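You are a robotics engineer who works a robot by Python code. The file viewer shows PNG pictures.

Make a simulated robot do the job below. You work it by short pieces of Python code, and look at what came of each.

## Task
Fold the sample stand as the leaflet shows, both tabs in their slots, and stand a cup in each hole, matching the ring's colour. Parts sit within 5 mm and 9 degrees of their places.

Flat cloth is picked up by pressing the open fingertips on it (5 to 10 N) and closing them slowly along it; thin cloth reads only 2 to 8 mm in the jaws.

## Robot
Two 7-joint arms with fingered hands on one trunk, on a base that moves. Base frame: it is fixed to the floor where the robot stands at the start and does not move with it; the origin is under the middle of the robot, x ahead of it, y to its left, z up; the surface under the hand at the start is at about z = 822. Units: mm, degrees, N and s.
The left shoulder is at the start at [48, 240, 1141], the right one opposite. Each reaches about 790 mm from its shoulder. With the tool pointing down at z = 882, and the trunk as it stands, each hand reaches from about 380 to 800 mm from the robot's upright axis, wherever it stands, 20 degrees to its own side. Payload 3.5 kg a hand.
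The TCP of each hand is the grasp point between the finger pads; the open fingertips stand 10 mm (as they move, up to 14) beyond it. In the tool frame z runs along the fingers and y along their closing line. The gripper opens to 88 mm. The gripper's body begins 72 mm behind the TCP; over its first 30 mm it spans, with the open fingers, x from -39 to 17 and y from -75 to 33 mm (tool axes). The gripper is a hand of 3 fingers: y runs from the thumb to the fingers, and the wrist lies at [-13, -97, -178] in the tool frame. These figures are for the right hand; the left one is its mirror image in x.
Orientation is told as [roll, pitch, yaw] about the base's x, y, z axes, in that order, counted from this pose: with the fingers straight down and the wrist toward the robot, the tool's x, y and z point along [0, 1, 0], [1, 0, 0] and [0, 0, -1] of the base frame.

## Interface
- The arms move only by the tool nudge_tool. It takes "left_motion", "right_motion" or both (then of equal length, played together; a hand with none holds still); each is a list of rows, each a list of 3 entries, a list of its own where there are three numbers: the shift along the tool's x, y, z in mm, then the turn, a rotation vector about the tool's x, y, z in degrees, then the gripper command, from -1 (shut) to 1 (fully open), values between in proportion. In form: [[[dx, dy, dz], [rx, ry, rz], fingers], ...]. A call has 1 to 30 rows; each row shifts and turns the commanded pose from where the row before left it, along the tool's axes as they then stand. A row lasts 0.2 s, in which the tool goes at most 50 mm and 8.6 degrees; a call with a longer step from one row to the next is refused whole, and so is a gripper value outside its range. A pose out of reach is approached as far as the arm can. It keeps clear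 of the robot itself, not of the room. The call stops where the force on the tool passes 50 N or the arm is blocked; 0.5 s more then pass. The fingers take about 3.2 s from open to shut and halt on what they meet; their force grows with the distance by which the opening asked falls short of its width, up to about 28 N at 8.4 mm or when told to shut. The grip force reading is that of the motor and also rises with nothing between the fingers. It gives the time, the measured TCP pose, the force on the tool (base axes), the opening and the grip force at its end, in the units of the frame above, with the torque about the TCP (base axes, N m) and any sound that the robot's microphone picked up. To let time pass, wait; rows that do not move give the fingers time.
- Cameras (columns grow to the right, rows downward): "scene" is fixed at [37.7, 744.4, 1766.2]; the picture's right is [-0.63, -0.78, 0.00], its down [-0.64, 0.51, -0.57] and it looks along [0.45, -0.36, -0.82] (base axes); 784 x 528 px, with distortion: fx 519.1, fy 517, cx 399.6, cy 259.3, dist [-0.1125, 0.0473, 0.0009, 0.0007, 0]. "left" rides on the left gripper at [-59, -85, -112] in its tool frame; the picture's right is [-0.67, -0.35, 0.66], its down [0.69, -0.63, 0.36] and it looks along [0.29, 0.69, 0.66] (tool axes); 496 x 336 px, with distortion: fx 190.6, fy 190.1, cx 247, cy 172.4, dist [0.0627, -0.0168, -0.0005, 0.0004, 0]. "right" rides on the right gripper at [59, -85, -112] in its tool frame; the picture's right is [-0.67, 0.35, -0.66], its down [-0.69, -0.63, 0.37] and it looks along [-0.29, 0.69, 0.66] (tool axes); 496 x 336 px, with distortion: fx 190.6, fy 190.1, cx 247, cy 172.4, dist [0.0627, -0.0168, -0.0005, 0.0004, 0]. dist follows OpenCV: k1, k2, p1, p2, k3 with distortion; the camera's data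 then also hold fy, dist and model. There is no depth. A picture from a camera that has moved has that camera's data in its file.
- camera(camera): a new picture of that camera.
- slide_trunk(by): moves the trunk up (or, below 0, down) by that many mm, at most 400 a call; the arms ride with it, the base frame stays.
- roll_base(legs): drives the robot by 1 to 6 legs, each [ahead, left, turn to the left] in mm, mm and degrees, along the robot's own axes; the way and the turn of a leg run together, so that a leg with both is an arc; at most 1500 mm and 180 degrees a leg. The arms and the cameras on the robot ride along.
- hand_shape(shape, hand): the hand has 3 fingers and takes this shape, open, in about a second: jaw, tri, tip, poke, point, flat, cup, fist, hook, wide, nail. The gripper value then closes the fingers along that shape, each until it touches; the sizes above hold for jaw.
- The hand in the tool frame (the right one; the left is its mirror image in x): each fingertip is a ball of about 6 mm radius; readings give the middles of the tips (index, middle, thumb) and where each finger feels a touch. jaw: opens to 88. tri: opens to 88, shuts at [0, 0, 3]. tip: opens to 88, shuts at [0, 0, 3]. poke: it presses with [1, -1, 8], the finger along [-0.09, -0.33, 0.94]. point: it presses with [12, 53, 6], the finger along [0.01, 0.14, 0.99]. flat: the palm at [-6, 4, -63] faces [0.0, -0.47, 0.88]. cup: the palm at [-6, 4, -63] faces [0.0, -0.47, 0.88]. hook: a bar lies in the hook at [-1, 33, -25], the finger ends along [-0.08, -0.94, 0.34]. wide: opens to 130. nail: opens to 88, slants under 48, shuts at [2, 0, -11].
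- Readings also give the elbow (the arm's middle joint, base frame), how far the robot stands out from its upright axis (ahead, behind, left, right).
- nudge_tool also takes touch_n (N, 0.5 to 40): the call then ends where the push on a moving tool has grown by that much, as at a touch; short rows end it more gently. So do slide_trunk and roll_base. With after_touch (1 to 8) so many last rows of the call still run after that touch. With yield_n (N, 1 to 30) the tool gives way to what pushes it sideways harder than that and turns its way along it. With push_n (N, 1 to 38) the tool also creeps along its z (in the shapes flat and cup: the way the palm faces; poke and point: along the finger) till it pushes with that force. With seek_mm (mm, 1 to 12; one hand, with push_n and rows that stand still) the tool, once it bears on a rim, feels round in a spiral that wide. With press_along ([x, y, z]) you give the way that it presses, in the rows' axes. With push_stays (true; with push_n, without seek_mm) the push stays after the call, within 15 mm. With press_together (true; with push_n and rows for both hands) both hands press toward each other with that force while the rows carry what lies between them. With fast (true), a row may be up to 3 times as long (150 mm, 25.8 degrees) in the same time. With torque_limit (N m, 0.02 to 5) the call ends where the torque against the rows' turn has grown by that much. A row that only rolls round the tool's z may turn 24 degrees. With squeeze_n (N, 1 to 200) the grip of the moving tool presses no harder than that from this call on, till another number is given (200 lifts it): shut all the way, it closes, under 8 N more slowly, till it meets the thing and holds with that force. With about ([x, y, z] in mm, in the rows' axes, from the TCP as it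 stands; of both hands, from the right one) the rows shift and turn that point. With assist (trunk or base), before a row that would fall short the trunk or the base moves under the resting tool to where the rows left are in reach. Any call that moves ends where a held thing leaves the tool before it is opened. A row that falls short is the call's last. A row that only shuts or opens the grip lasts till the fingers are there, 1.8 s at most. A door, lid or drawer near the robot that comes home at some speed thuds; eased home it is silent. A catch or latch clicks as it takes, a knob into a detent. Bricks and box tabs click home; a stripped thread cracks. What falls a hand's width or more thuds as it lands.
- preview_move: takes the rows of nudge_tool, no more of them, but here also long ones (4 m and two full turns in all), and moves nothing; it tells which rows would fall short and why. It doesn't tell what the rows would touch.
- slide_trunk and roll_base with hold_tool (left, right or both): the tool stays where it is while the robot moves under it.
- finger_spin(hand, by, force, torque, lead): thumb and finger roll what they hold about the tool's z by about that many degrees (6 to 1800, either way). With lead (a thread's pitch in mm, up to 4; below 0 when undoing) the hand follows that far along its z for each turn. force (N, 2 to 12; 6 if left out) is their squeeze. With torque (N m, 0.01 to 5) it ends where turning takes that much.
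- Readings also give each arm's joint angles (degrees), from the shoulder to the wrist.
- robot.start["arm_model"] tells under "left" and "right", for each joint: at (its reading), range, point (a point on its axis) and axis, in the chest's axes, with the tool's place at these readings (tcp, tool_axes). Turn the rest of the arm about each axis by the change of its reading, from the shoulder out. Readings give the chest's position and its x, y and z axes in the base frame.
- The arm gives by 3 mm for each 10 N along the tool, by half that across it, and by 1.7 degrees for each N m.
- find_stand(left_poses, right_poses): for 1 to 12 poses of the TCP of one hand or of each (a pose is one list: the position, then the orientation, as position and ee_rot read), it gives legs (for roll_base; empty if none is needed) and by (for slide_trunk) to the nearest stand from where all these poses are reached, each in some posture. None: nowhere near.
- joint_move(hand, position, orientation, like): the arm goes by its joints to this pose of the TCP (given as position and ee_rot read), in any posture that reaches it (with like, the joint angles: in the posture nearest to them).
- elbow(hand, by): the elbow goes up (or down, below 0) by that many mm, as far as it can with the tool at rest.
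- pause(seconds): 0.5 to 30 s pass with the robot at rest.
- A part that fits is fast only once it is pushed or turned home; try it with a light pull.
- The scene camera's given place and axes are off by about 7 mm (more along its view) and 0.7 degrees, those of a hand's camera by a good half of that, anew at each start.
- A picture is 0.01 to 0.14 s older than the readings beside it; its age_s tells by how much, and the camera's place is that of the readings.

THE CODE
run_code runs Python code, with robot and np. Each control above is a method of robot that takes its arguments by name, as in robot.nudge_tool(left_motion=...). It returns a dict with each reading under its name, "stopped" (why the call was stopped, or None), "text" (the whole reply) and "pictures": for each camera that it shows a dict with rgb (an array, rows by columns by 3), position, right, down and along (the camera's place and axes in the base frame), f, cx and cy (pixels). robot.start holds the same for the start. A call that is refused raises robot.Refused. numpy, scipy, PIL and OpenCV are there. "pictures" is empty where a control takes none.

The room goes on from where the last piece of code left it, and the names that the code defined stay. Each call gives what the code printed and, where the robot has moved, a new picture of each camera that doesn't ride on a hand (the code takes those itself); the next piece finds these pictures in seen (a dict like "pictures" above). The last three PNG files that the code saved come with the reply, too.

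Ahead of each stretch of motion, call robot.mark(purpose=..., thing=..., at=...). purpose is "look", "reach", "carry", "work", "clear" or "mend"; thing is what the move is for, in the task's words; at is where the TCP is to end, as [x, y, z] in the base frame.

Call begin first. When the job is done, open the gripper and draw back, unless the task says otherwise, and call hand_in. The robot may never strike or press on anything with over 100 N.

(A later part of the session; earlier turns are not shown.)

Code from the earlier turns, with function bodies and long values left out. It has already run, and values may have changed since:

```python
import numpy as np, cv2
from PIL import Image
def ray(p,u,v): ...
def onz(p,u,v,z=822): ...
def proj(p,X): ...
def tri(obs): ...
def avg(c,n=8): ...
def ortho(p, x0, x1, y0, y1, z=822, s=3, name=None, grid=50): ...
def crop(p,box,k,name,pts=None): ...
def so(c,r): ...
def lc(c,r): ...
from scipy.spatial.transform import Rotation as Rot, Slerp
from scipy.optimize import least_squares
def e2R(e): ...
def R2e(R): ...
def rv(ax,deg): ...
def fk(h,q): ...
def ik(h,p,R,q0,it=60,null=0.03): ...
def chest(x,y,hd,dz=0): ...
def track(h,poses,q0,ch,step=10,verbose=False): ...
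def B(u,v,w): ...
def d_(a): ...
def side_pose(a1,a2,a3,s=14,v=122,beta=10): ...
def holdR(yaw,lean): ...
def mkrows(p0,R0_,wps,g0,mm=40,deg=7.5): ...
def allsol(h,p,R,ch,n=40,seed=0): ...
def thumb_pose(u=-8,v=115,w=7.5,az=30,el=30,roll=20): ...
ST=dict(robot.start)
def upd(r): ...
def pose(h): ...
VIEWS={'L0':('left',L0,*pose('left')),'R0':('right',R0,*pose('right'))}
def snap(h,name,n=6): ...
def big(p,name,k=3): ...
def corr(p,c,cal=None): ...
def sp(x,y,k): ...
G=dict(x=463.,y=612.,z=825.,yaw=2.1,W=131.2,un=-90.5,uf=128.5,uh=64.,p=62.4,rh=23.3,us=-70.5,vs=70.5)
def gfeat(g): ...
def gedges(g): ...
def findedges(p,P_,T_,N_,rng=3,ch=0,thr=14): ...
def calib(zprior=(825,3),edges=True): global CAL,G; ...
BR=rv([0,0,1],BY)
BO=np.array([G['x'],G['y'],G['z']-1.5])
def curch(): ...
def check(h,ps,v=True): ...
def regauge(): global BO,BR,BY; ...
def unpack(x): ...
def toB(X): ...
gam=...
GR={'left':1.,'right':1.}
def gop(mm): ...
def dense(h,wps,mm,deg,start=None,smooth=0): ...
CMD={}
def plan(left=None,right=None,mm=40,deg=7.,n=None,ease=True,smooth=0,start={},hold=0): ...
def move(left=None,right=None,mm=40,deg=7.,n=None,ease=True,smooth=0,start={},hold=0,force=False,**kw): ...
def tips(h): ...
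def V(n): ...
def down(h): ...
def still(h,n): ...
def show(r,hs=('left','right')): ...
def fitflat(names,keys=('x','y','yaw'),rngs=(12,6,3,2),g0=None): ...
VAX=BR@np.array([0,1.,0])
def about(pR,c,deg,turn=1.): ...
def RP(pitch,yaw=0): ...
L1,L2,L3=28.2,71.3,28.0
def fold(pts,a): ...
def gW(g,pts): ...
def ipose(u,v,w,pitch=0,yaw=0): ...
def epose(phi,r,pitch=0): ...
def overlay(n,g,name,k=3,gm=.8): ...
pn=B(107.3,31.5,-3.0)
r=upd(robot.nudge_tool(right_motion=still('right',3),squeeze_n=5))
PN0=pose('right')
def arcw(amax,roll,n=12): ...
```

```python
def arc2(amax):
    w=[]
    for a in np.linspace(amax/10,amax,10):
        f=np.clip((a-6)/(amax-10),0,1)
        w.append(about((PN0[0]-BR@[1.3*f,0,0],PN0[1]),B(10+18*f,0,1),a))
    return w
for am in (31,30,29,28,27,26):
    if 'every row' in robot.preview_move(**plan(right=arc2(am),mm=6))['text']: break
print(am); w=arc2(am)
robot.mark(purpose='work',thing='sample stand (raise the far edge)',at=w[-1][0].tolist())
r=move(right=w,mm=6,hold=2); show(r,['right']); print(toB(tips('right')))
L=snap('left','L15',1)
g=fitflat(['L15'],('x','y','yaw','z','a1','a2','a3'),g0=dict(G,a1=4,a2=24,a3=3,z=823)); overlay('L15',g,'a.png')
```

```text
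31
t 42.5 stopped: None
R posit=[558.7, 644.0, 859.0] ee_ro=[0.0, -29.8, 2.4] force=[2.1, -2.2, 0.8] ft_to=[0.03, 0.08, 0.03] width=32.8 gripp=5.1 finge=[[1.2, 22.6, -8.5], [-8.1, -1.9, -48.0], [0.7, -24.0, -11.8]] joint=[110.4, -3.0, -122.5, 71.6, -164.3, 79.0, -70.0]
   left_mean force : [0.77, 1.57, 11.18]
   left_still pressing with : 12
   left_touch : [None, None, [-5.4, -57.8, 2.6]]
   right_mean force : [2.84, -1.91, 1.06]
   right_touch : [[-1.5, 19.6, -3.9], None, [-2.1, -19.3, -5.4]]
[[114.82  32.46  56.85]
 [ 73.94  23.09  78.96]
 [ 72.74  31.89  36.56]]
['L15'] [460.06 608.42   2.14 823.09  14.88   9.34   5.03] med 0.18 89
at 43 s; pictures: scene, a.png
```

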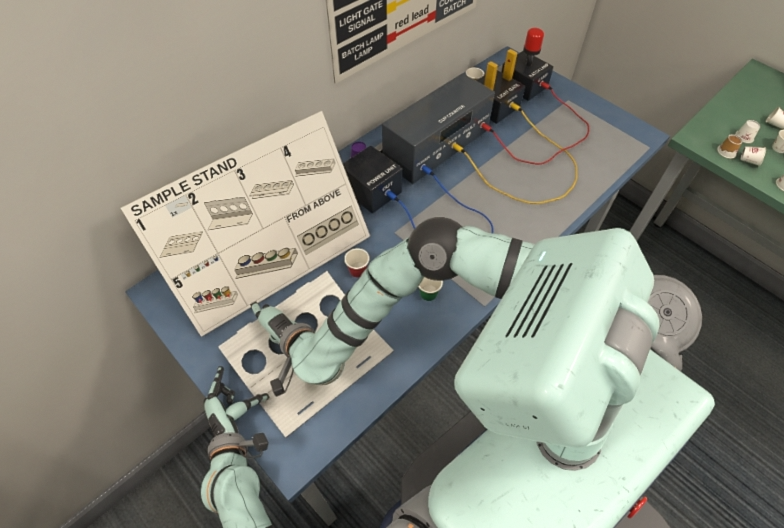

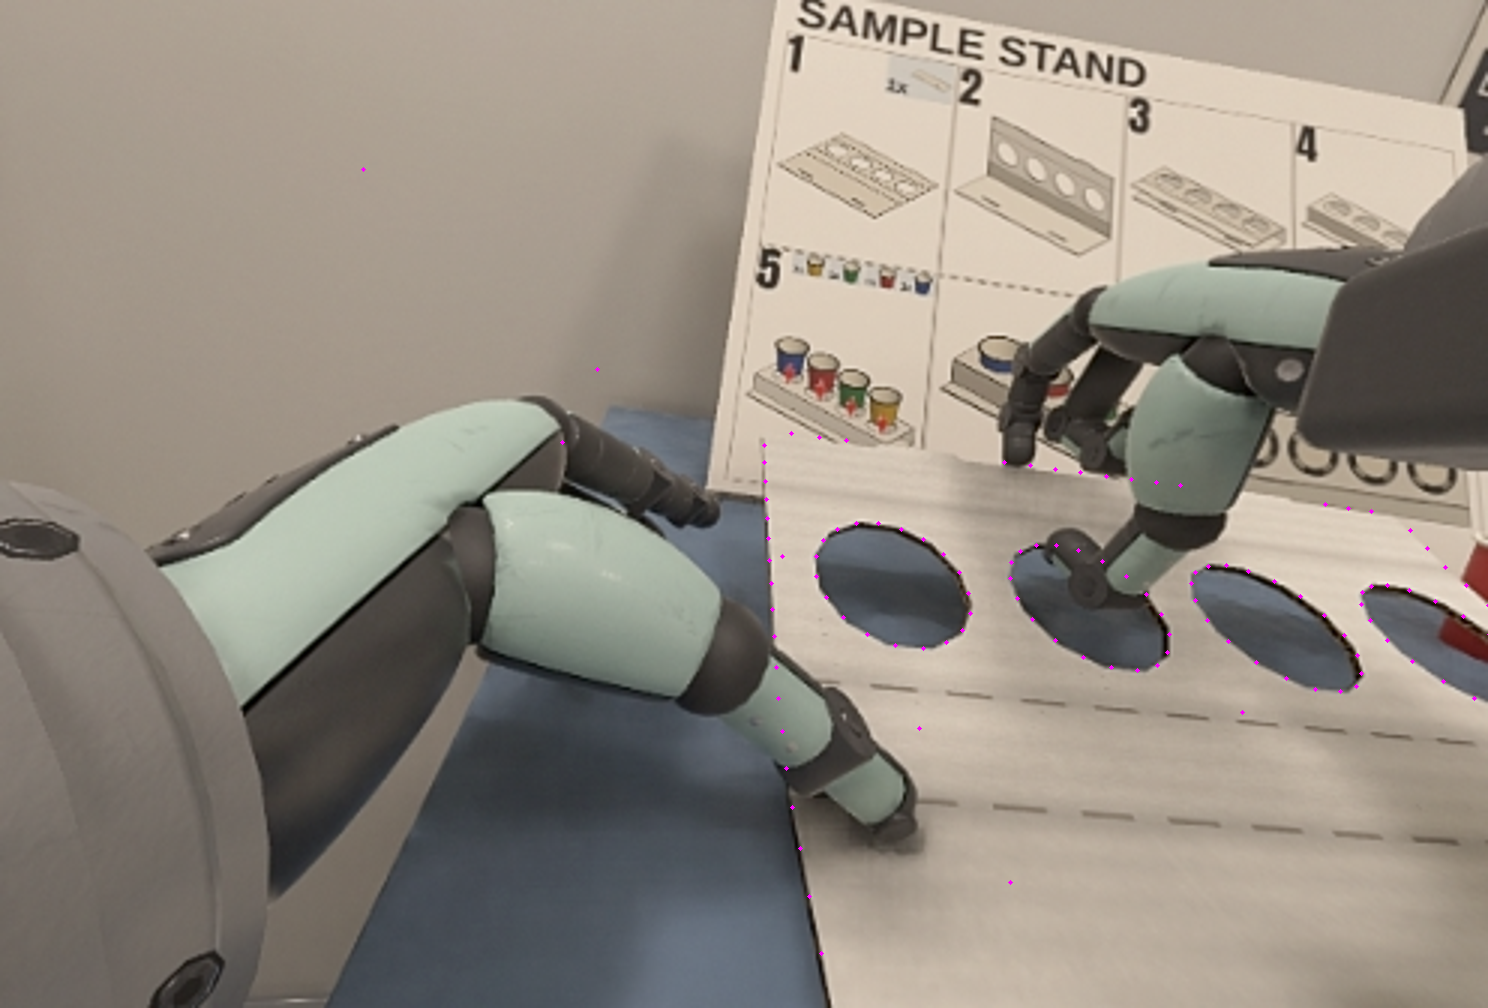

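```python
SC=np.array([0,-0.9,-4.8])
def strip(phi,pitch,dr=0):
    c=PN0[0]+PN0[1]@SC+BR@[dr,0,0]; c=BO+rv(VAX,-phi)@(c-BO); R_=rv(VAX,-pitch)@PN0[1]; return c-R_@SC,R_
w=[strip(a,30,np.interp(a,[23,30],[-2.5,-0.6])) for a in (26,29,32,35,37)]
robot.mark(purpose='work',thing='sample stand (first fold)',at=w[-1][0].tolist())
r=move(right=w,mm=6,hold=2); show(r,['right']); print(toB(tips('right')))
L=snap('left','L16',1)
g=fitflat(['L16'],('x','y','yaw','z','a1','a2','a3'),g0=dict(G,a1=32,a2=6,a3=-8,z=823)); overlay('L16',g,'a.png')
for pt in (33,36,40): print(pt,robot.preview_move(**plan(right=[strip(pt+7,pt,-.6)],mm=6))['text'].split('\n')[0][:130])
```

```text
t 43.8 stopped: stopped in row 5 (right hand): the held thing left the tool; the commanded pose is now the measured one
R posit=[548.1, 644.6, 876.1] ee_ro=[0.3, -30.0, 2.7] force=[0.1, 0.0, 0.4] ft_to=[-0.01, 0.0, -0.01] width=19.7 gripp=0.1 finge=[[1.7, 13.0, -9.2], [-8.2, -3.1, -41.4], [1.7, -18.1, -11.9]] joint=[113.8, -1.4, -121.7, 76.7, -164.2, 80.9, -69.1]
   left_still pressing with : 12
   left_touch : [None, None, [-5.1, -58.4, 2.1]]
   stopped in row 5 (right hand) : the held thing left the tool; the commanded pose is now the measured one
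[[95.51 33.96 69.82]
 [65.56 23.68 89.61]
 [67.23 33.75 56.61]]
['L16'] [444.27 612.09  -0.7  830.95  18.45   2.79  49.2 ] med 0.48 25
33 right hand would fall short: row 2 (row 2: the arm would meet the robot's body; short by 5.0 mm and 2.0 degrees; another posture o
36 right hand would fall short: row 2, 3, 4 (row 2: the arm would meet the robot's body; short by 5.0 mm and 2.0 degrees; another pos
40 right hand would fall short: row 2, 3, 4 (row 2: the arm would meet the robot's body; short by 6.0 mm and 3.0 degrees; another pos
at 44 s; pictures: scene, a.png
```

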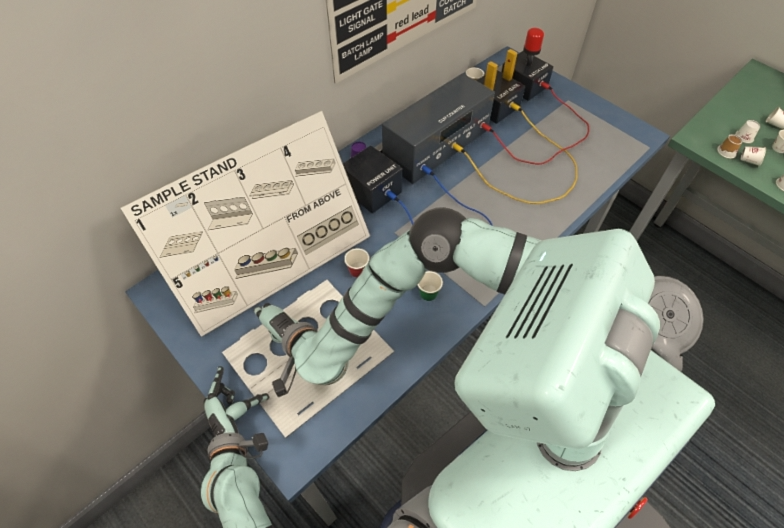

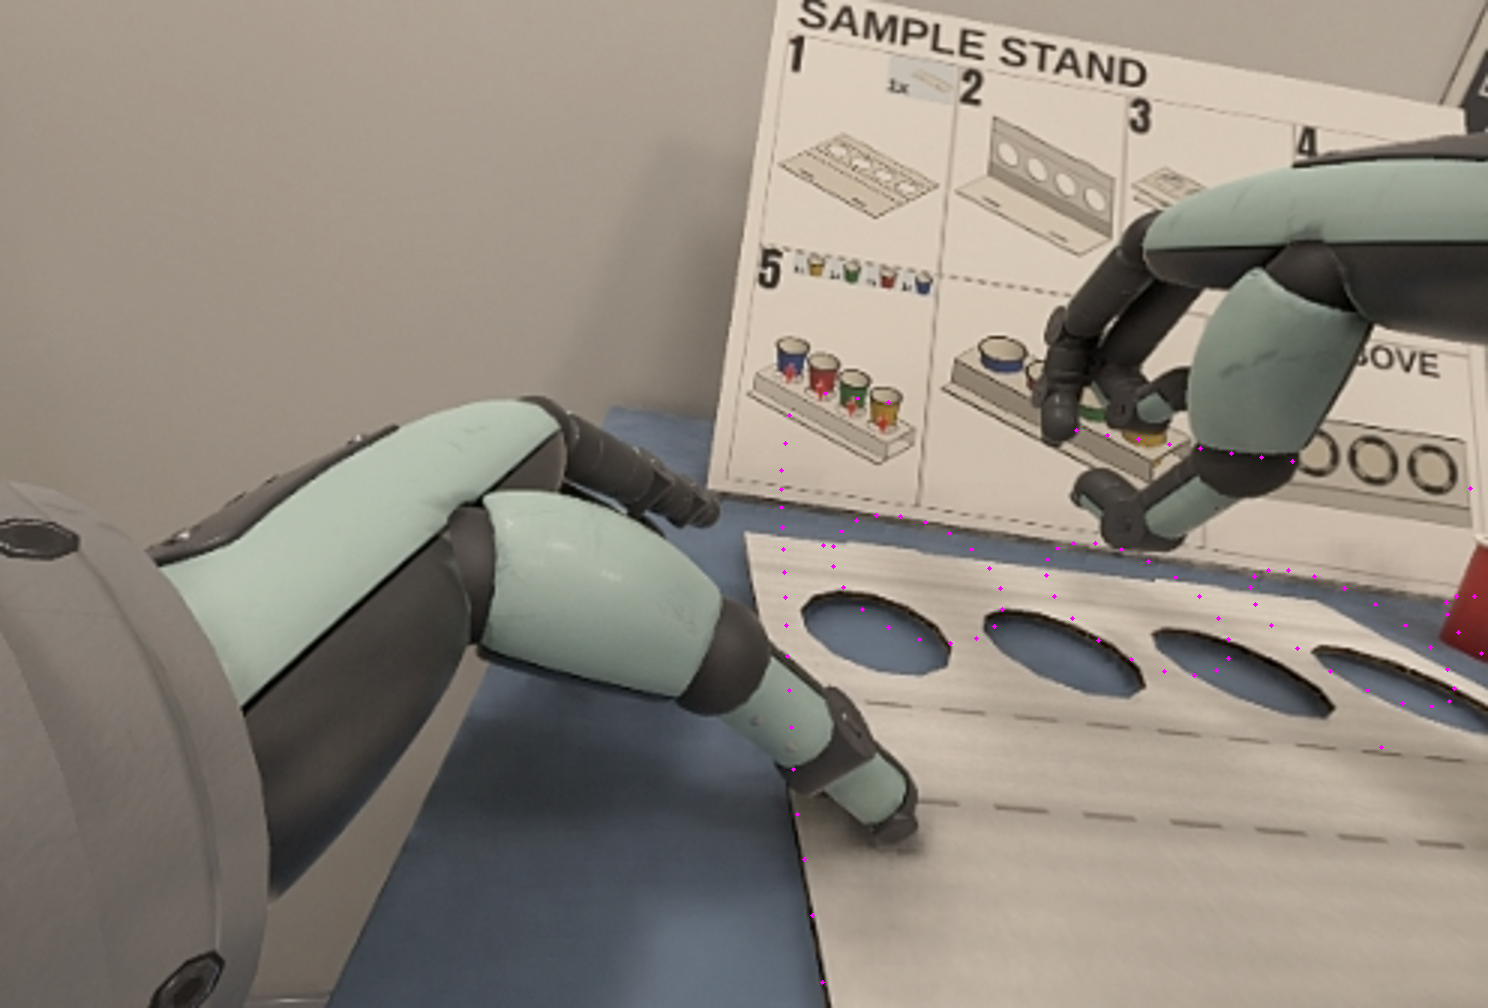

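```python
g=fitflat(['L16'],('x','y','yaw','z','a1','a2','a3'),g0=dict(G,a1=5,a2=-3,a3=0,z=823))
VIEWS['S16']=('scene',seen['scene'],None,None); gs=fitflat(['S16'],g0=dict(G,a1=5,a2=-3))
G.update(x=g['x'],y=g['y'],yaw=g['yaw']); regauge(); print(toB(tips('left')))
def pivot_left(yaw,dip,n,push=10):
    t,R_=pose('left'); c=np.array(ST['left_fingertips'][2])
    d=tips('left')[0]-tips('left')[2]; ax=np.cross([0,0,1],d)
    w=np.degrees(Rot.from_matrix(R_.T@rv([0,0,1],yaw)@rv(ax,dip)@R_).as_rotvec())
    return upd(robot.nudge_tool(left_motion=[[[0,0,0],(w/n).tolist(),GR['left']]]*n,about=c.tolist(),push_n=push,press_along=down('left'),push_stays=True))
robot.mark(purpose='mend',thing='sample stand (left index beside the panel)',at=(pose('left')[0]+[2,-5,-4]).tolist())
r=pivot_left(-6,4,4); show(r,['left']); print(toB(tips('left')))
L=snap('left','L17',1); g=fitflat(['L17'],('x','y','yaw','z','a1','a2'),g0=dict(G,a1=5,a2=-3,a3=0,z=823)); overlay('L17',g,'a.png',2)
def toG(X,g): return (np.array(X)-[g['x'],g['y'],g['z']])@rv([0,0,1],g['yaw'])
print(toG(tips('left'),g))
```

```text
['L16'] [459.32 610.48   1.8  823.36   3.25  -1.97   1.93] med 0.18 104
['S16'] [459.07 608.8    1.94] med 0.11 127
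{'x': 459.32, 'y': 610.48, 'z': 822.25, 'yaw': 1.8, 'W': 130.03, 'uf': 127.48, 'uh': 64.19, 'p': 62.01, 'rh': 23.36, 'us': -70.7, 'vs': 70.02, 'un': -91.0, 'a1': 0.0, 'a2': 0.0, 'a3': 0.0}
[[ 82.67 149.92  30.3 ]
 [ 18.46 168.61  28.13]
 [ -7.65 113.29   9.63]]
t 45.7 stopped: None
L posit=[497.4, 741.5, 834.2] ee_ro=[-61.2, -13.2, 16.6] force=[1.4, -0.8, 8.4] ft_to=[-0.15, 0.45, 0.03] width=85.8 gripp=0.1 finge=[[0.3, 47.9, 1.7], [7.7, -3.9, -40.0], [-8.3, -52.5, -1.6]] joint=[4.5, 32.2, -3.7, 104.0, 81.6, -30.7, 26.0]
   left_still pressing with : 10
   left_touch : [None, None, [-3.6, -59.2, 1.8]]
[[ 87.85 140.43  23.33]
 [ 25.84 165.53  24.75]
 [ -8.35 113.72   9.29]]
['L17'] [459.23 608.61   1.92 822.87   3.44  -1.65] med 0.19 111
[[ 88.28 142.12  21.22]
 [ 26.33 167.35  22.63]
 [ -7.97 115.61   7.17]]
at 46 s; pictures: scene, a.png
```

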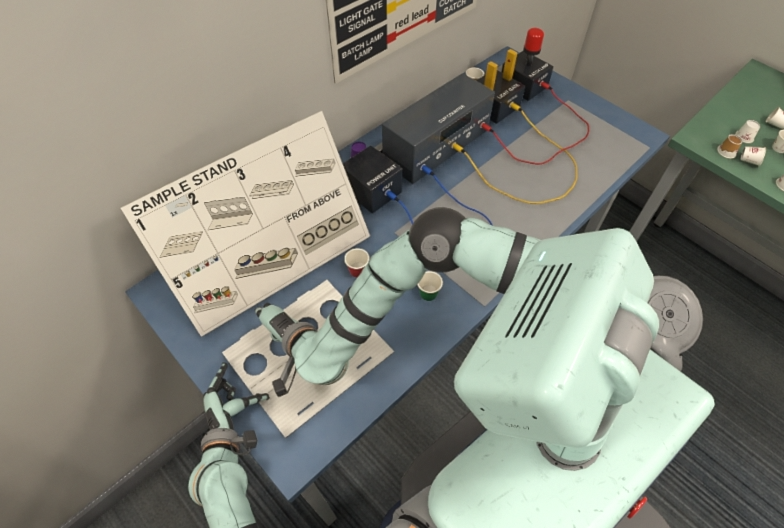

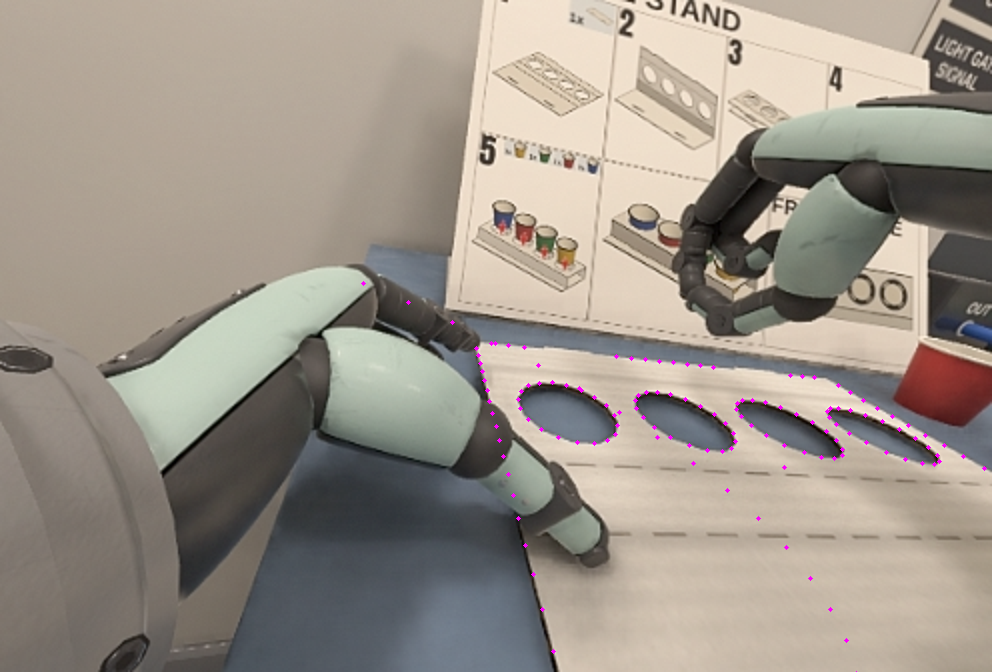

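```python
G.update(x=459.1,y=608.7,yaw=1.93); regauge()
pn=B(107.0,31.5,-2.0)
robot.mark(purpose='mend',thing='sample stand (far strip, after it slipped)',at=pn.tolist())
r=move(right=[(B(106,31.5,18),RP(4),gop(48)),(pn,RP(0))],mm=12,deg=4.5); show(r,['right']); print(toB(tips('right')))
assert r['right_width']>45
GR['right']=-1.
r=upd(robot.nudge_tool(right_motion=still('right',4),squeeze_n=8,push_n=3)); show(r,['right']); print(toB(tips('right')))
assert 30<r['right_width']<42
PN0=pose('right')
w=[about((PN0[0]-BR@[0.4*a/26,0,0],PN0[1]),BO,a) for a in np.linspace(2.6,26,10)]
robot.mark(purpose='work',thing='sample stand (first fold)',at=w[-1][0].tolist())
r=move(right=w,mm=6); show(r,['right']); print(toB(tips('right')))
L=snap('left','L18',1); g=fitflat(['L18'],('x','y','yaw','z','a1','a2','a3'),g0=dict(G,a1=20,a2=7,a3=0,z=823)); overlay('L18',g,'a.png',2)
if not r['stopped'] and r['right_width']>29:
    robot.mark(purpose='work',thing='sample stand (prop the panel)',at=(pose('left')[0]+[2,-8,0]).tolist())
    r=pivot_left(-10.5,0.5,6); show(r); print(toB(tips('left')))
    L=snap('left','L19',1); R=snap('right','R19',1); big(gam(L),'b.png',2); big(R,'c.png',2)
```

```text
{'x': 459.1, 'y': 608.7, 'z': 822.25, 'yaw': 1.93, 'W': 130.03, 'uf': 127.48, 'uh': 64.19, 'p': 62.01, 'rh': 23.36, 'us': -70.7, 'vs': 70.02, 'un': -91.0, 'a1': 0.0, 'a2': 0.0, 'a3': 0.0}
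t 48.7 stopped: None
R posit=[566.0, 645.3, 817.4] ee_ro=[0.0, -0.4, 1.9] force=[0.0, -0.4, 0.4] ft_to=[-0.02, -0.01, 0.0] width=48.4 gripp=0.1 finge=[[0.1, 30.0, -10.1], [-7.4, -2.8, -40.8], [-0.1, -31.4, -11.3]] joint=[100.9, -1.1, -108.6, 50.3, -128.4, 61.2, -106.9]
   left_still pressing with : 10
   left_touch : [None, None, [-3.9, -58.9, 2.4]]
[[138.    33.06   6.96]
 [104.98  25.58  37.43]
 [ 76.59  32.9    7.73]]
t 51.0 stopped: None
R posit=[564.8, 643.8, 817.9] ee_ro=[0.0, -0.3, 1.9] force=[-0.8, 0.2, 2.8] ft_to=[-0.01, 0.08, -0.03] width=33.5 gripp=8.5 finge=[[1.2, 22.0, -9.7], [-6.8, -2.8, -49.2], [0.5, -25.3, -11.0]] joint=[100.9, -1.1, -108.7, 50.4, -128.4, 61.1, -106.8]
   left_mean force : [1.12, 0.45, 9.89]
   left_still pressing with : 10
   left_touch : [None, None, [-3.8, -59.4, 2.4]]
   right_mean force : [-0.98, -0.79, 3.24]
   right_touch : [[-0.3, 20.3, -6.0], None, [-1.5, -20.7, -5.0]]
[[128.77  32.71   6.96]
 [103.76  24.72  46.33]
 [ 81.47  32.03   8.01]]
t 53.3 stopped: None
R posit=[555.8, 642.6, 859.8] ee_ro=[0.0, -26.1, 2.2] force=[2.0, -0.4, -0.3] ft_to=[-0.01, 0.02, 0.01] width=32.7 gripp=7.9 finge=[[1.2, 22.0, -9.7], [-6.8, -2.8, -49.2], [0.5, -25.3, -11.0]] joint=[112.1, -1.7, -121.6, 72.9, -159.2, 75.8, -70.9]
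   left_still pressing with : 10
   left_touch : [None, None, [-4.1, -59.8, 2.9]]
   right_touch : [[-1.7, 18.4, -4.8], None, [-2.7, -21.6, -3.8]]
[[113.27  31.9   57.44]
 [ 73.66  23.71  82.  ]
 [ 70.23  30.99  37.79]]
['L18'] [457.93 610.69   1.04 819.91  24.61   1.02   3.69] med 0.21 100
t 54.8 stopped: None
L posit=[499.9, 732.9, 832.7] ee_ro=[-60.9, -12.6, 6.4] force=[0.3, -2.3, 9.2] ft_to=[-0.1, 0.52, 0.1] width=85.8 gripp=0.1 finge=[[0.3, 47.9, 1.7], [7.7, -3.9, -40.0], [-8.9, -54.6, -1.4]] joint=[9.3, 36.1, -5.8, 97.8, 102.3, -38.2, 12.0]
R posit=[555.0, 644.3, 861.0] ee_ro=[0.1, -26.1, 2.1] force=[2.2, 0.4, 0.6] ft_to=[0.03, -0.02, -0.04] width=32.7 gripp=8.1 finge=[[1.2, 22.0, -9.7], [-6.8, -2.8, -49.2], [0.5, -25.3, -11.0]] joint=[112.2, -1.8, -121.5, 72.7, -159.0, 75.9, -71.1]
   left_still pressing with : 10
   left_touch : [None, None, [-4.7, -60.4, 1.5]]
   right_touch : [[-0.9, 18.7, -5.2], None, [-2.5, -20.3, -5.3]]
[[ 91.91 125.08  21.33]
 [ 35.38 160.82  23.52]
 [ -9.76 115.36   8.29]]
at 55 s; pictures: scene, a.png, b.png, c.png
```

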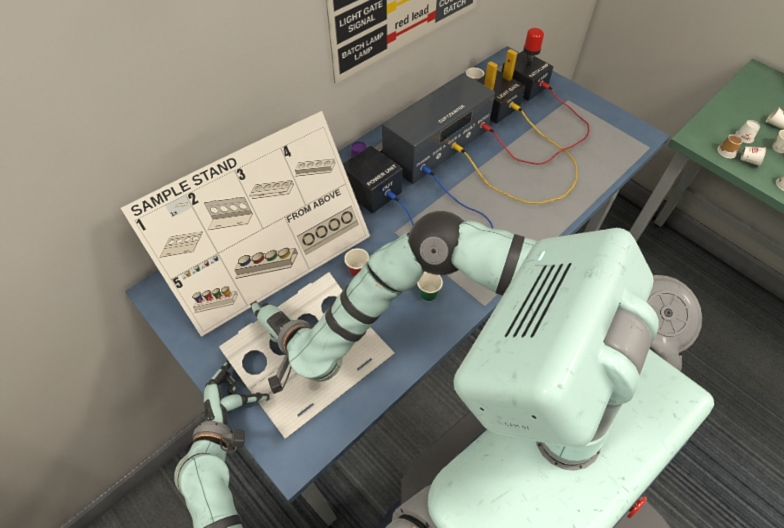

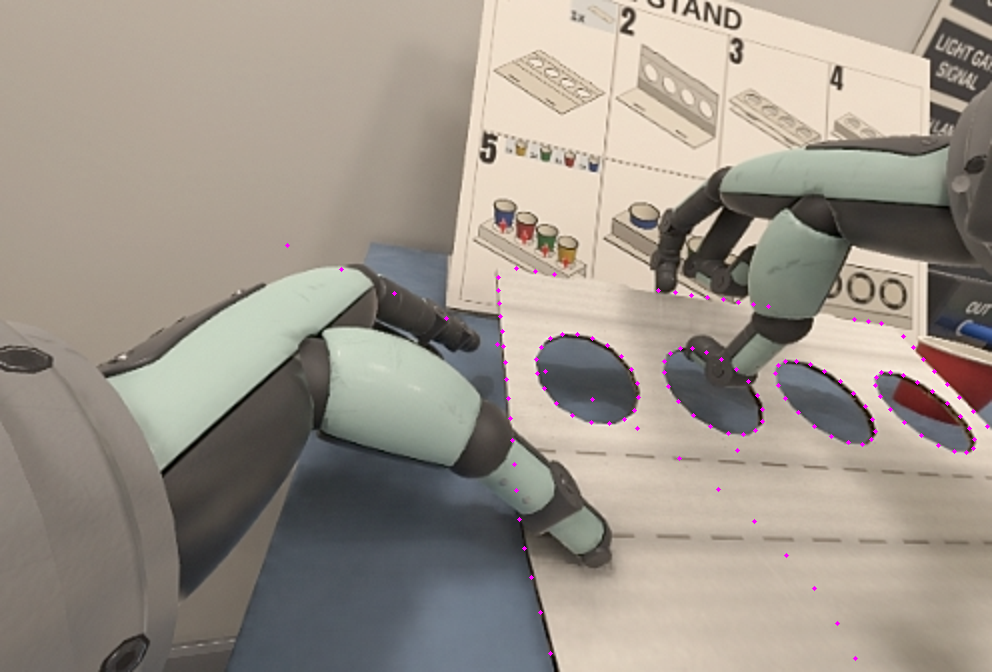

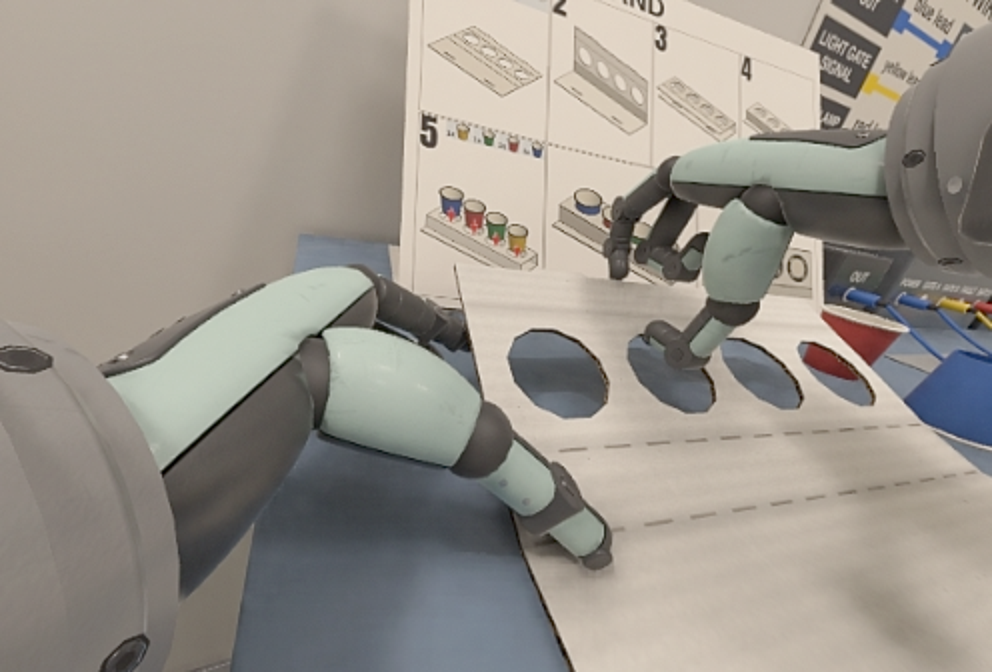

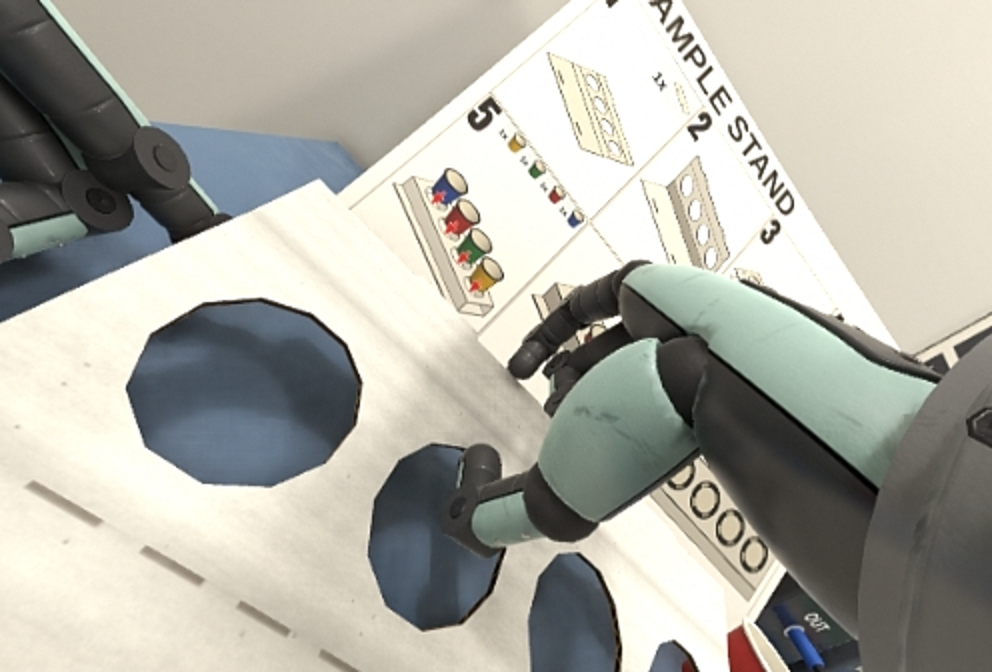

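```python
VIEWS['S19']=('scene',seen['scene'],None,None); gs=fitflat(['S19'],('x','y','yaw','a1'),g0=dict(G,a1=22,a2=4,a3=3))
G.update(x=gs['x'],y=gs['y'],yaw=gs['yaw']); regauge(); VAX=BR@np.array([0,1.,0])
p1=about((PN0[0]-BR@[0.4,0,0],PN0[1]),BO,20)
robot.mark(purpose='work',thing='sample stand (rest the panel on the left index)',at=p1[0].tolist())
rows=plan(right=[p1],mm=6,start=CMD,ease=False)['right_motion']+[[[0,0,0],[0,0,0],gop(47)]]
r=upd(robot.nudge_tool(right_motion=rows)); GR['right']=gop(47); show(r); print(toB(tips('right')))
L=snap('left','L20',1); R=snap('right','R20',1)
g=fitflat(['L20'],('x','y','yaw','z','a1','a2','a3'),g0=dict(G,a1=15,a2=3,a3=0,z=822)); overlay('L20',g,'a.png',2); print(toB(gW(g,[127.5,32,0])))
g=fitflat(['R20'],('x','y','yaw','z','a1','a2','a3'),g0=dict(G,a1=15,a2=3,a3=0,z=822)); print(toB(gW(g,[127.5,32,0])))
```

```text
['S19'] [456.31 609.39   1.4   19.6 ] med 0.19 117
{'x': 456.31, 'y': 609.39, 'z': 822.25, 'yaw': 1.4, 'W': 130.03, 'uf': 127.48, 'uh': 64.19, 'p': 62.01, 'rh': 23.36, 'us': -70.7, 'vs': 70.02, 'un': -91.0, 'a1': 0.0, 'a2': 0.0, 'a3': 0.0}
t 56.6 stopped: None
L posit=[501.6, 732.2, 831.8] ee_ro=[-60.9, -12.3, 6.1] force=[0.3, 0.9, 9.6] ft_to=[-0.11, 0.65, 0.0] width=87.8 gripp=0.0 finge=[[-0.9, 49.7, 2.3], [7.7, -3.9, -40.0], [-10.0, -53.3, -1.1]] joint=[9.5, 36.1, -5.9, 97.4, 102.7, -38.6, 11.9]
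R posit=[559.0, 646.2, 852.6] ee_ro=[-0.2, -20.0, 2.1] force=[0.8, -0.1, 0.2] ft_to=[0.01, -0.02, -0.02] width=48.4 gripp=0.0 finge=[[-0.8, 29.2, -9.6], [-7.2, -2.7, -38.8], [0.0, -30.8, -11.3]] joint=[110.2, -0.5, -118.5, 69.1, -152.5, 70.7, -77.1]
   left_still pressing with : 10
   left_touch : [[-7.7, 43.9, -11.1], None, [-5.4, -59.8, 1.3]]
[[127.72  33.81  50.86]
 [ 87.83  27.03  67.41]
 [ 70.75  33.93  31.93]]
['L20'] [456.14 609.72   1.65 823.34  16.78   5.84   9.35] med 0.19 102
[[116.26  32.83  52.99]]
['R20'] [457.33 609.38   1.75 817.78  24.95  -2.43  -1.08] med 0.23 68
[[118.31  32.67  46.47]]
at 57 s; pictures: scene, a.png
```

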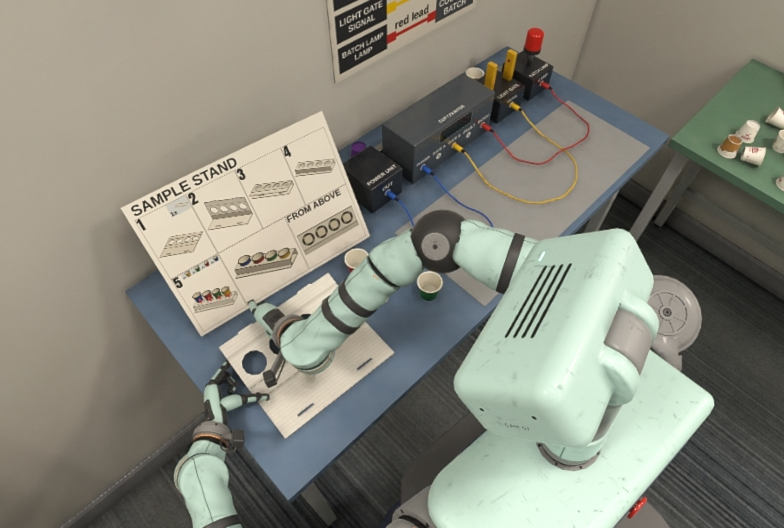

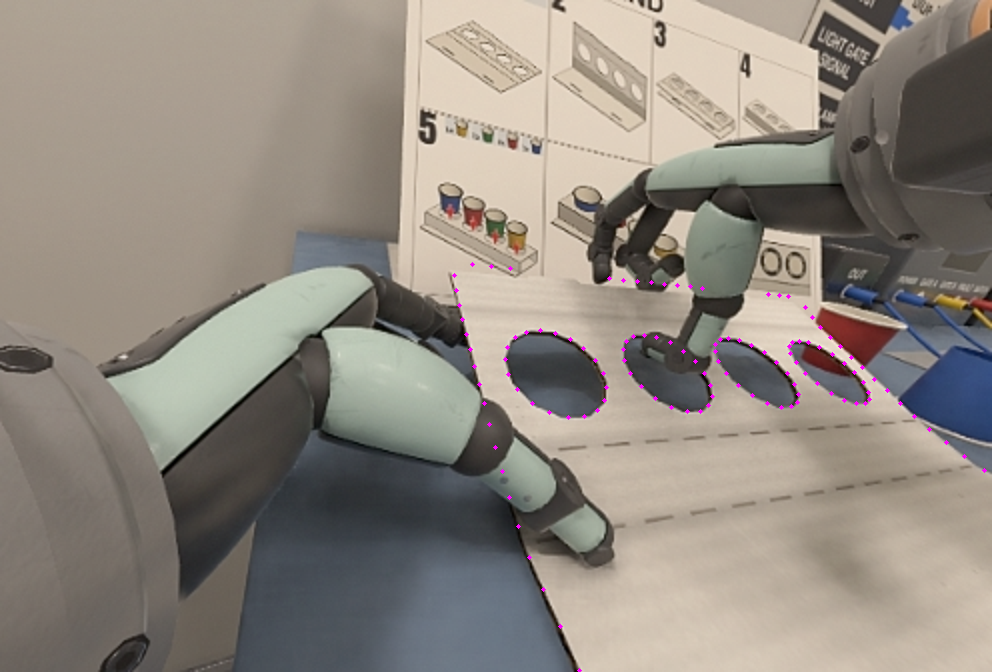

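```python
IT=np.array([0,29.6,-10.])
def pol(phi,r,pitch=0): return ipose(r*np.cos(np.radians(phi)),33,r*np.sin(np.radians(phi)),pitch)
robot.mark(purpose='reach',thing='sample stand (back of the panel)',at=ipose(116,33,38)[0].tolist())
w=[ipose(131,33,43,11),ipose(129,33,35,3),ipose(120,33,34,0),ipose(115,33,38.5,0)]+[pol(a,np.interp(a,[19,30,45,60],[121.3,120,117.5,114])) for a in np.linspace(23,55,8)]
robot.mark(purpose='work',thing='sample stand (first fold)',at=w[-1][0].tolist())
r=move(right=w,mm=9,deg=5,hold=2); show(r); print(toB(tips('right')))
L=snap('left','L21',1); R=snap('right','R21',1)
g=fitflat(['L21'],('a1','a2','a3'),g0=dict(G,a1=46,a2=15,a3=3,z=823),rngs=(20,10,5,2)); overlay('L21',g,'a.png',3); big(R,'b.png',2)
```

```text
t 60.5 stopped: None
L posit=[501.6, 731.8, 832.0] ee_ro=[-60.8, -12.4, 6.0] force=[0.7, 0.7, 10.1] ft_to=[-0.1, 0.56, 0.0] width=79.4 gripp=0.0 finge=[[-1.3, 48.1, 1.3], [7.7, -3.9, -40.0], [-8.4, -53.7, -0.7]] joint=[9.5, 36.1, -5.8, 97.4, 103.0, -38.7, 11.6]
R posit=[492.8, 641.6, 907.3] ee_ro=[0.1, -0.4, 1.1] force=[3.8, -2.4, 2.9] ft_to=[-0.03, -0.09, -0.15] width=48.4 gripp=0.0 finge=[[-0.7, 31.3, -10.1], [-8.8, -3.1, -40.0], [0.0, -30.8, -11.3]] joint=[117.7, 9.3, -107.2, 80.9, -128.6, 71.7, -93.2]
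   left_mean force : [0.22, 0.72, 9.84]
   left_still pressing with : 10
   left_touch : [None, None, [-4.9, -61.0, 1.4]]
   right_mean force : [3.79, -2.81, 3.26]
   right_touch : [[0.0, 29.6, -12.0], [-9.2, 29.4, -19.4], None]
[[ 68.49  30.43  96.86]
 [ 33.84  22.46 126.51]
 [  6.39  31.45  97.63]]
['L21'] [ 62.2  -11.85   8.84] med 0.78 51
at 61 s; pictures: scene, a.png, b.png
```

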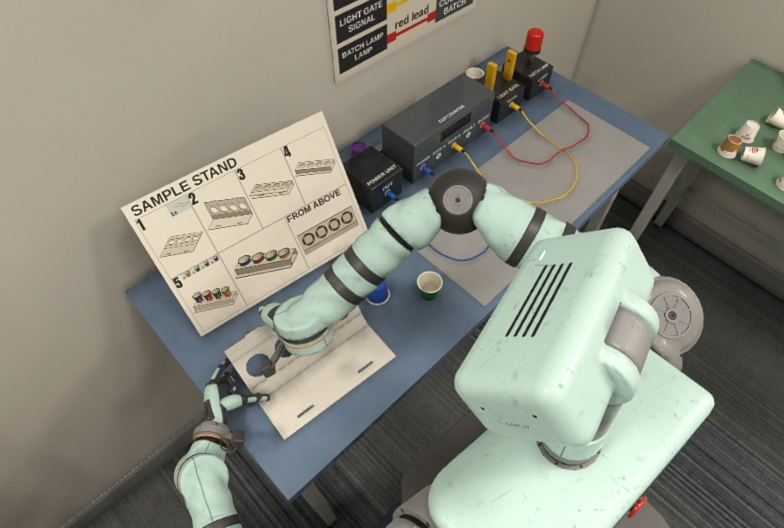

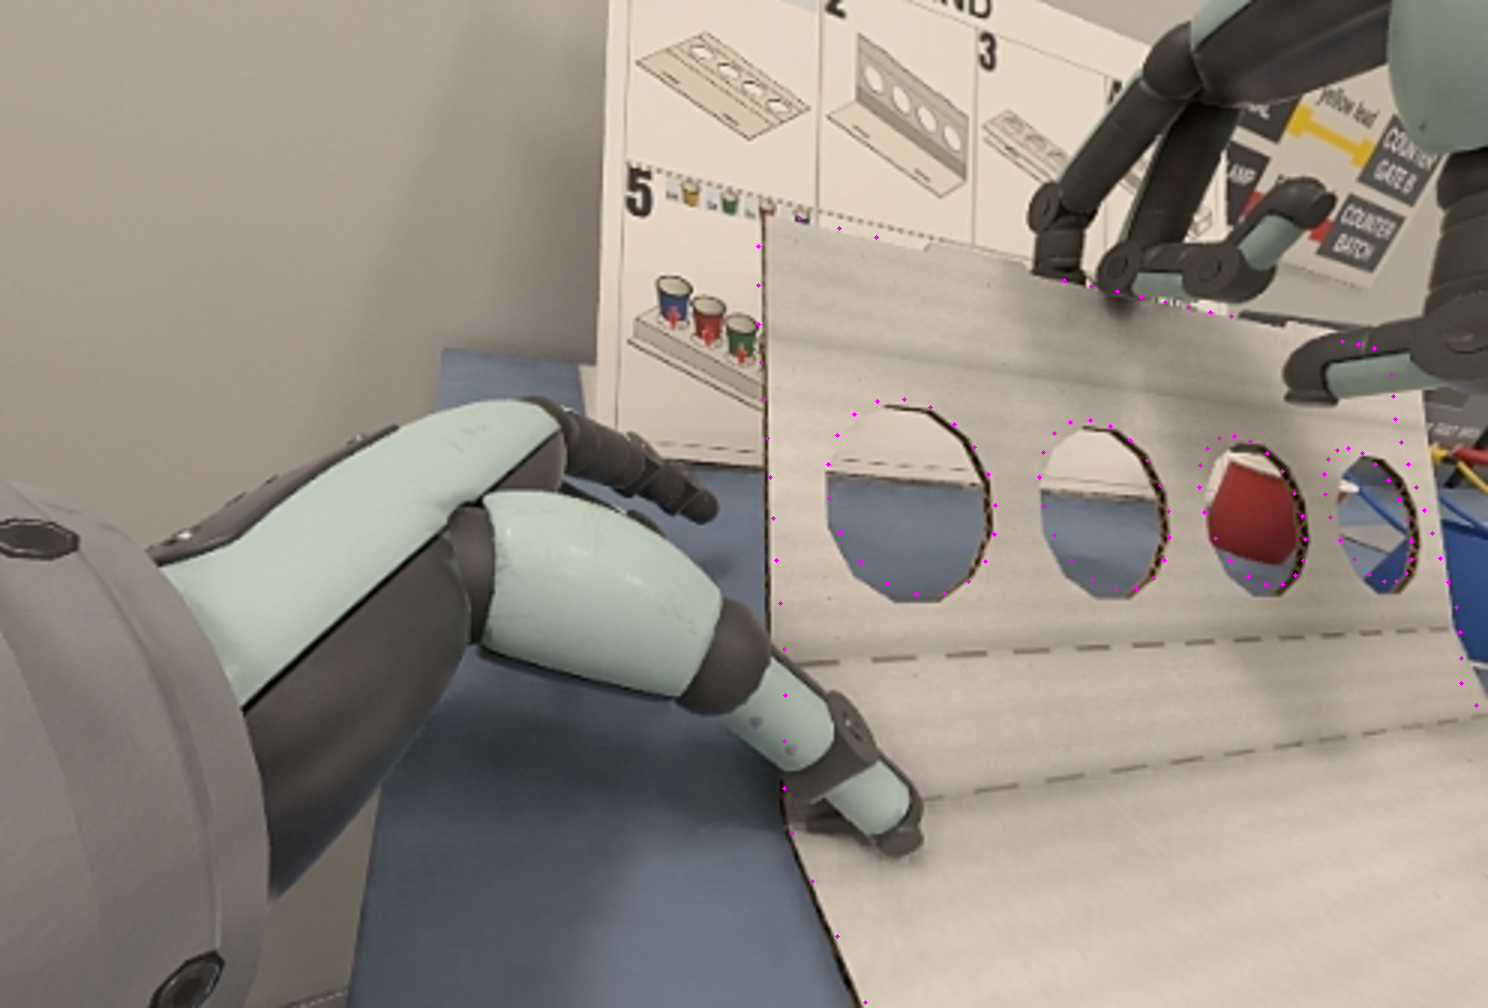

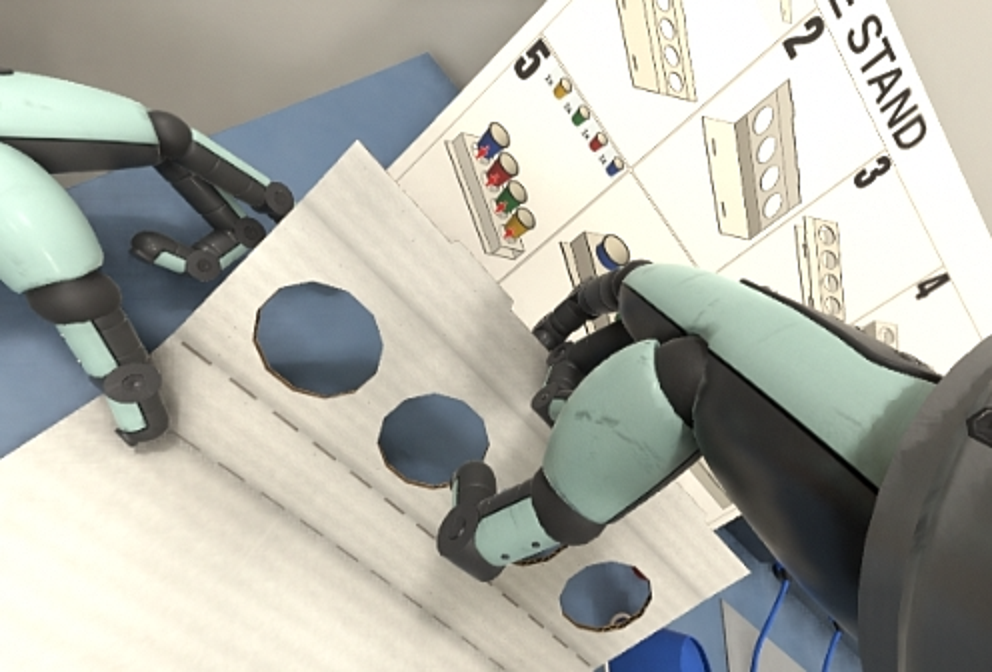

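```python
def fitman(obs,keys,g0,prior={}):
    # obs: (view, pixel, (u,v)) ; u or v None = anywhere on that line
    def res(x):
        g=dict(g0,**dict(zip(keys,x))); r=[]
        for n,px,uv in obs:
            p=V(n); o,d=ray(p,*px); u,v=uv[:2]; w=uv[2] if len(uv)>2 else 0
            if v is None:
                a,b=gW(g,[[u,0,w],[u,100,w]]); nn=np.cross(b-a,d); r.append((a-o)@nn/np.linalg.norm(nn))
            else: r+=list(np.cross(gW(g,[u,v,w])[0]-o,d))
        r+=[(g[k]-g0[k])/s for k,s in prior.items()]
        return np.array(r)
    s=least_squares(res,[g0[k] for k in keys]); print(dict(zip(keys,s.x.round(1).tolist())),'rms',np.sqrt(np.mean(s.fun**2)).round(2)); return dict(g0,**dict(zip(keys,s.x)))
UF=127.5
n='L21'; o=[(n,sp(765,212,3),(UF,130)),(n,sp(1000,790,3),(0,None)),(n,sp(1445,722,3),(0,None)),(n,sp(820,662,3),(L1,None)),(n,sp(1430,630,3),(L1,None)),(n,sp(910,504,3),(64.2,93)),(n,sp(1104,513,3),(64.2,31)),(n,sp(1257,520,3),(64.2,-31)),(n,sp(1378,525,3),(64.2,-93)),(n,sp(783,823,3),(0,130)),(n,sp(1452,629,3),(L1,-130))]
K7=('x','y','yaw','z','a1','a2','a3')
g=fitman(o,K7,dict(G,a1=45,a2=12,z=823)); g=fitflat([n],K7,g0=g,rngs=(3,2))
VIEWS['S21']=('scene',seen['scene'],None,None); gs=fitflat(['S21'],('x','y','yaw'),g0=dict(g,z=822.25),rngs=(3,2))
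```

```text
{'x': 452.0, 'y': 609.8, 'yaw': -0.0, 'z': 822.6, 'a1': 45.0, 'a2': 12.4, 'a3': 0.7} rms 0.23
['L21'] [450.99 609.6   -0.05 823.49  43.11  14.43  -1.38] med 0.18 96
['S21'] [451.88 609.37   0.19] med 0.27 103
at 61 s; pictures: none, as the robot has not moved
```

```python
G.update(x=451.6,y=609.6,yaw=0.05); regauge(); VAX=BR@np.array([0,1.,0])
def itip(op): return np.array([0,np.interp(op,[36,48,54,86],[23.7,29.8,32.7,47.3]),np.interp(op,[36,48,54,86],[-11,-10.2,-7,1.7])])
def ball(a1,a2,a3,s): return L1*d_(a1)+L2*d_(a1+a2)+s*d_(a1+a2+a3)+7.3*d_(a1+a2+a3-90)+[0,0,1.5]
def pushp(a1,a2,a3,s,op,v=32,pitch=0):
    R_=RP(pitch,1); return BO+BR@(ball(a1,a2,a3,s)+[0,v,0])-R_@itip(op),R_,gop(op)
print(toB(tips('right')[0]),ball(44,13.5,0,21))
w=[pushp(a,np.interp(a,[44,100],[13.5,16]),2,np.interp(a,[44,65,100],[22,19,18]),np.interp(a,[44,64],[48,66])) for a in np.arange(49,100,5)]
robot.mark(purpose='work',thing='sample stand (first fold)',at=w[-1][0].tolist())
r=move(right=w,mm=12,hold=2); show(r); print(toB(tips('right')),toB(tips('left')))
L=snap('left','L22',1); R=snap('right','R22',1)
big(gam(L),'a.png',3); big(R,'b.png',2)
```

```text
{'x': 451.6, 'y': 609.6, 'z': 822.25, 'yaw': 0.05, 'W': 130.03, 'uf': 127.48, 'uh': 64.19, 'p': 62.01, 'rh': 23.36, 'us': -70.7, 'vs': 70.02, 'un': -91.0, 'a1': 0.0, 'a2': 0.0, 'a3': 0.0}
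[72.46 31.82 96.86] [76.03  0.   95.01]
t 64.1 stopped: None
L posit=[501.1, 732.2, 831.9] ee_ro=[-60.8, -12.4, 6.0] force=[-2.2, -0.6, 10.7] ft_to=[-0.04, 0.61, 0.0] width=79.4 gripp=0.0 finge=[[-1.3, 48.1, 1.3], [7.7, -3.9, -40.0], [-8.6, -56.3, -1.4]] joint=[9.5, 36.1, -5.8, 97.2, 103.0, -38.7, 11.5]
R posit=[374.9, 639.2, 928.9] ee_ro=[-0.1, 0.2, 1.2] force=[0.6, 0.5, 0.0] ft_to=[0.01, -0.02, -0.02] width=65.7 gripp=0.0 finge=[[-0.4, 37.7, 0.7], [-7.1, -3.5, -38.7], [-0.2, -39.0, -1.6]] joint=[126.2, 9.7, -102.5, 102.9, -131.6, 83.0, -78.4]
   left_mean force : [-1.5, 0.41, 11.0]
   left_still pressing with : 10
   left_touch : [None, None, [-5.1, -61.0, -0.1]]
   right_mean force : [1.02, 0.48, 0.51]
   right_touch : [[1.0, 33.7, 2.2], None, None]
[[ -38.98   30.02  107.32]
 [ -79.9    22.57  146.87]
 [-115.66   28.69  109.88]] [[ 96.41 125.66  21.96]
 [ 39.08 160.34  22.8 ]
 [ -6.52 113.72   7.06]]
at 65 s; pictures: scene, a.png, b.png
```

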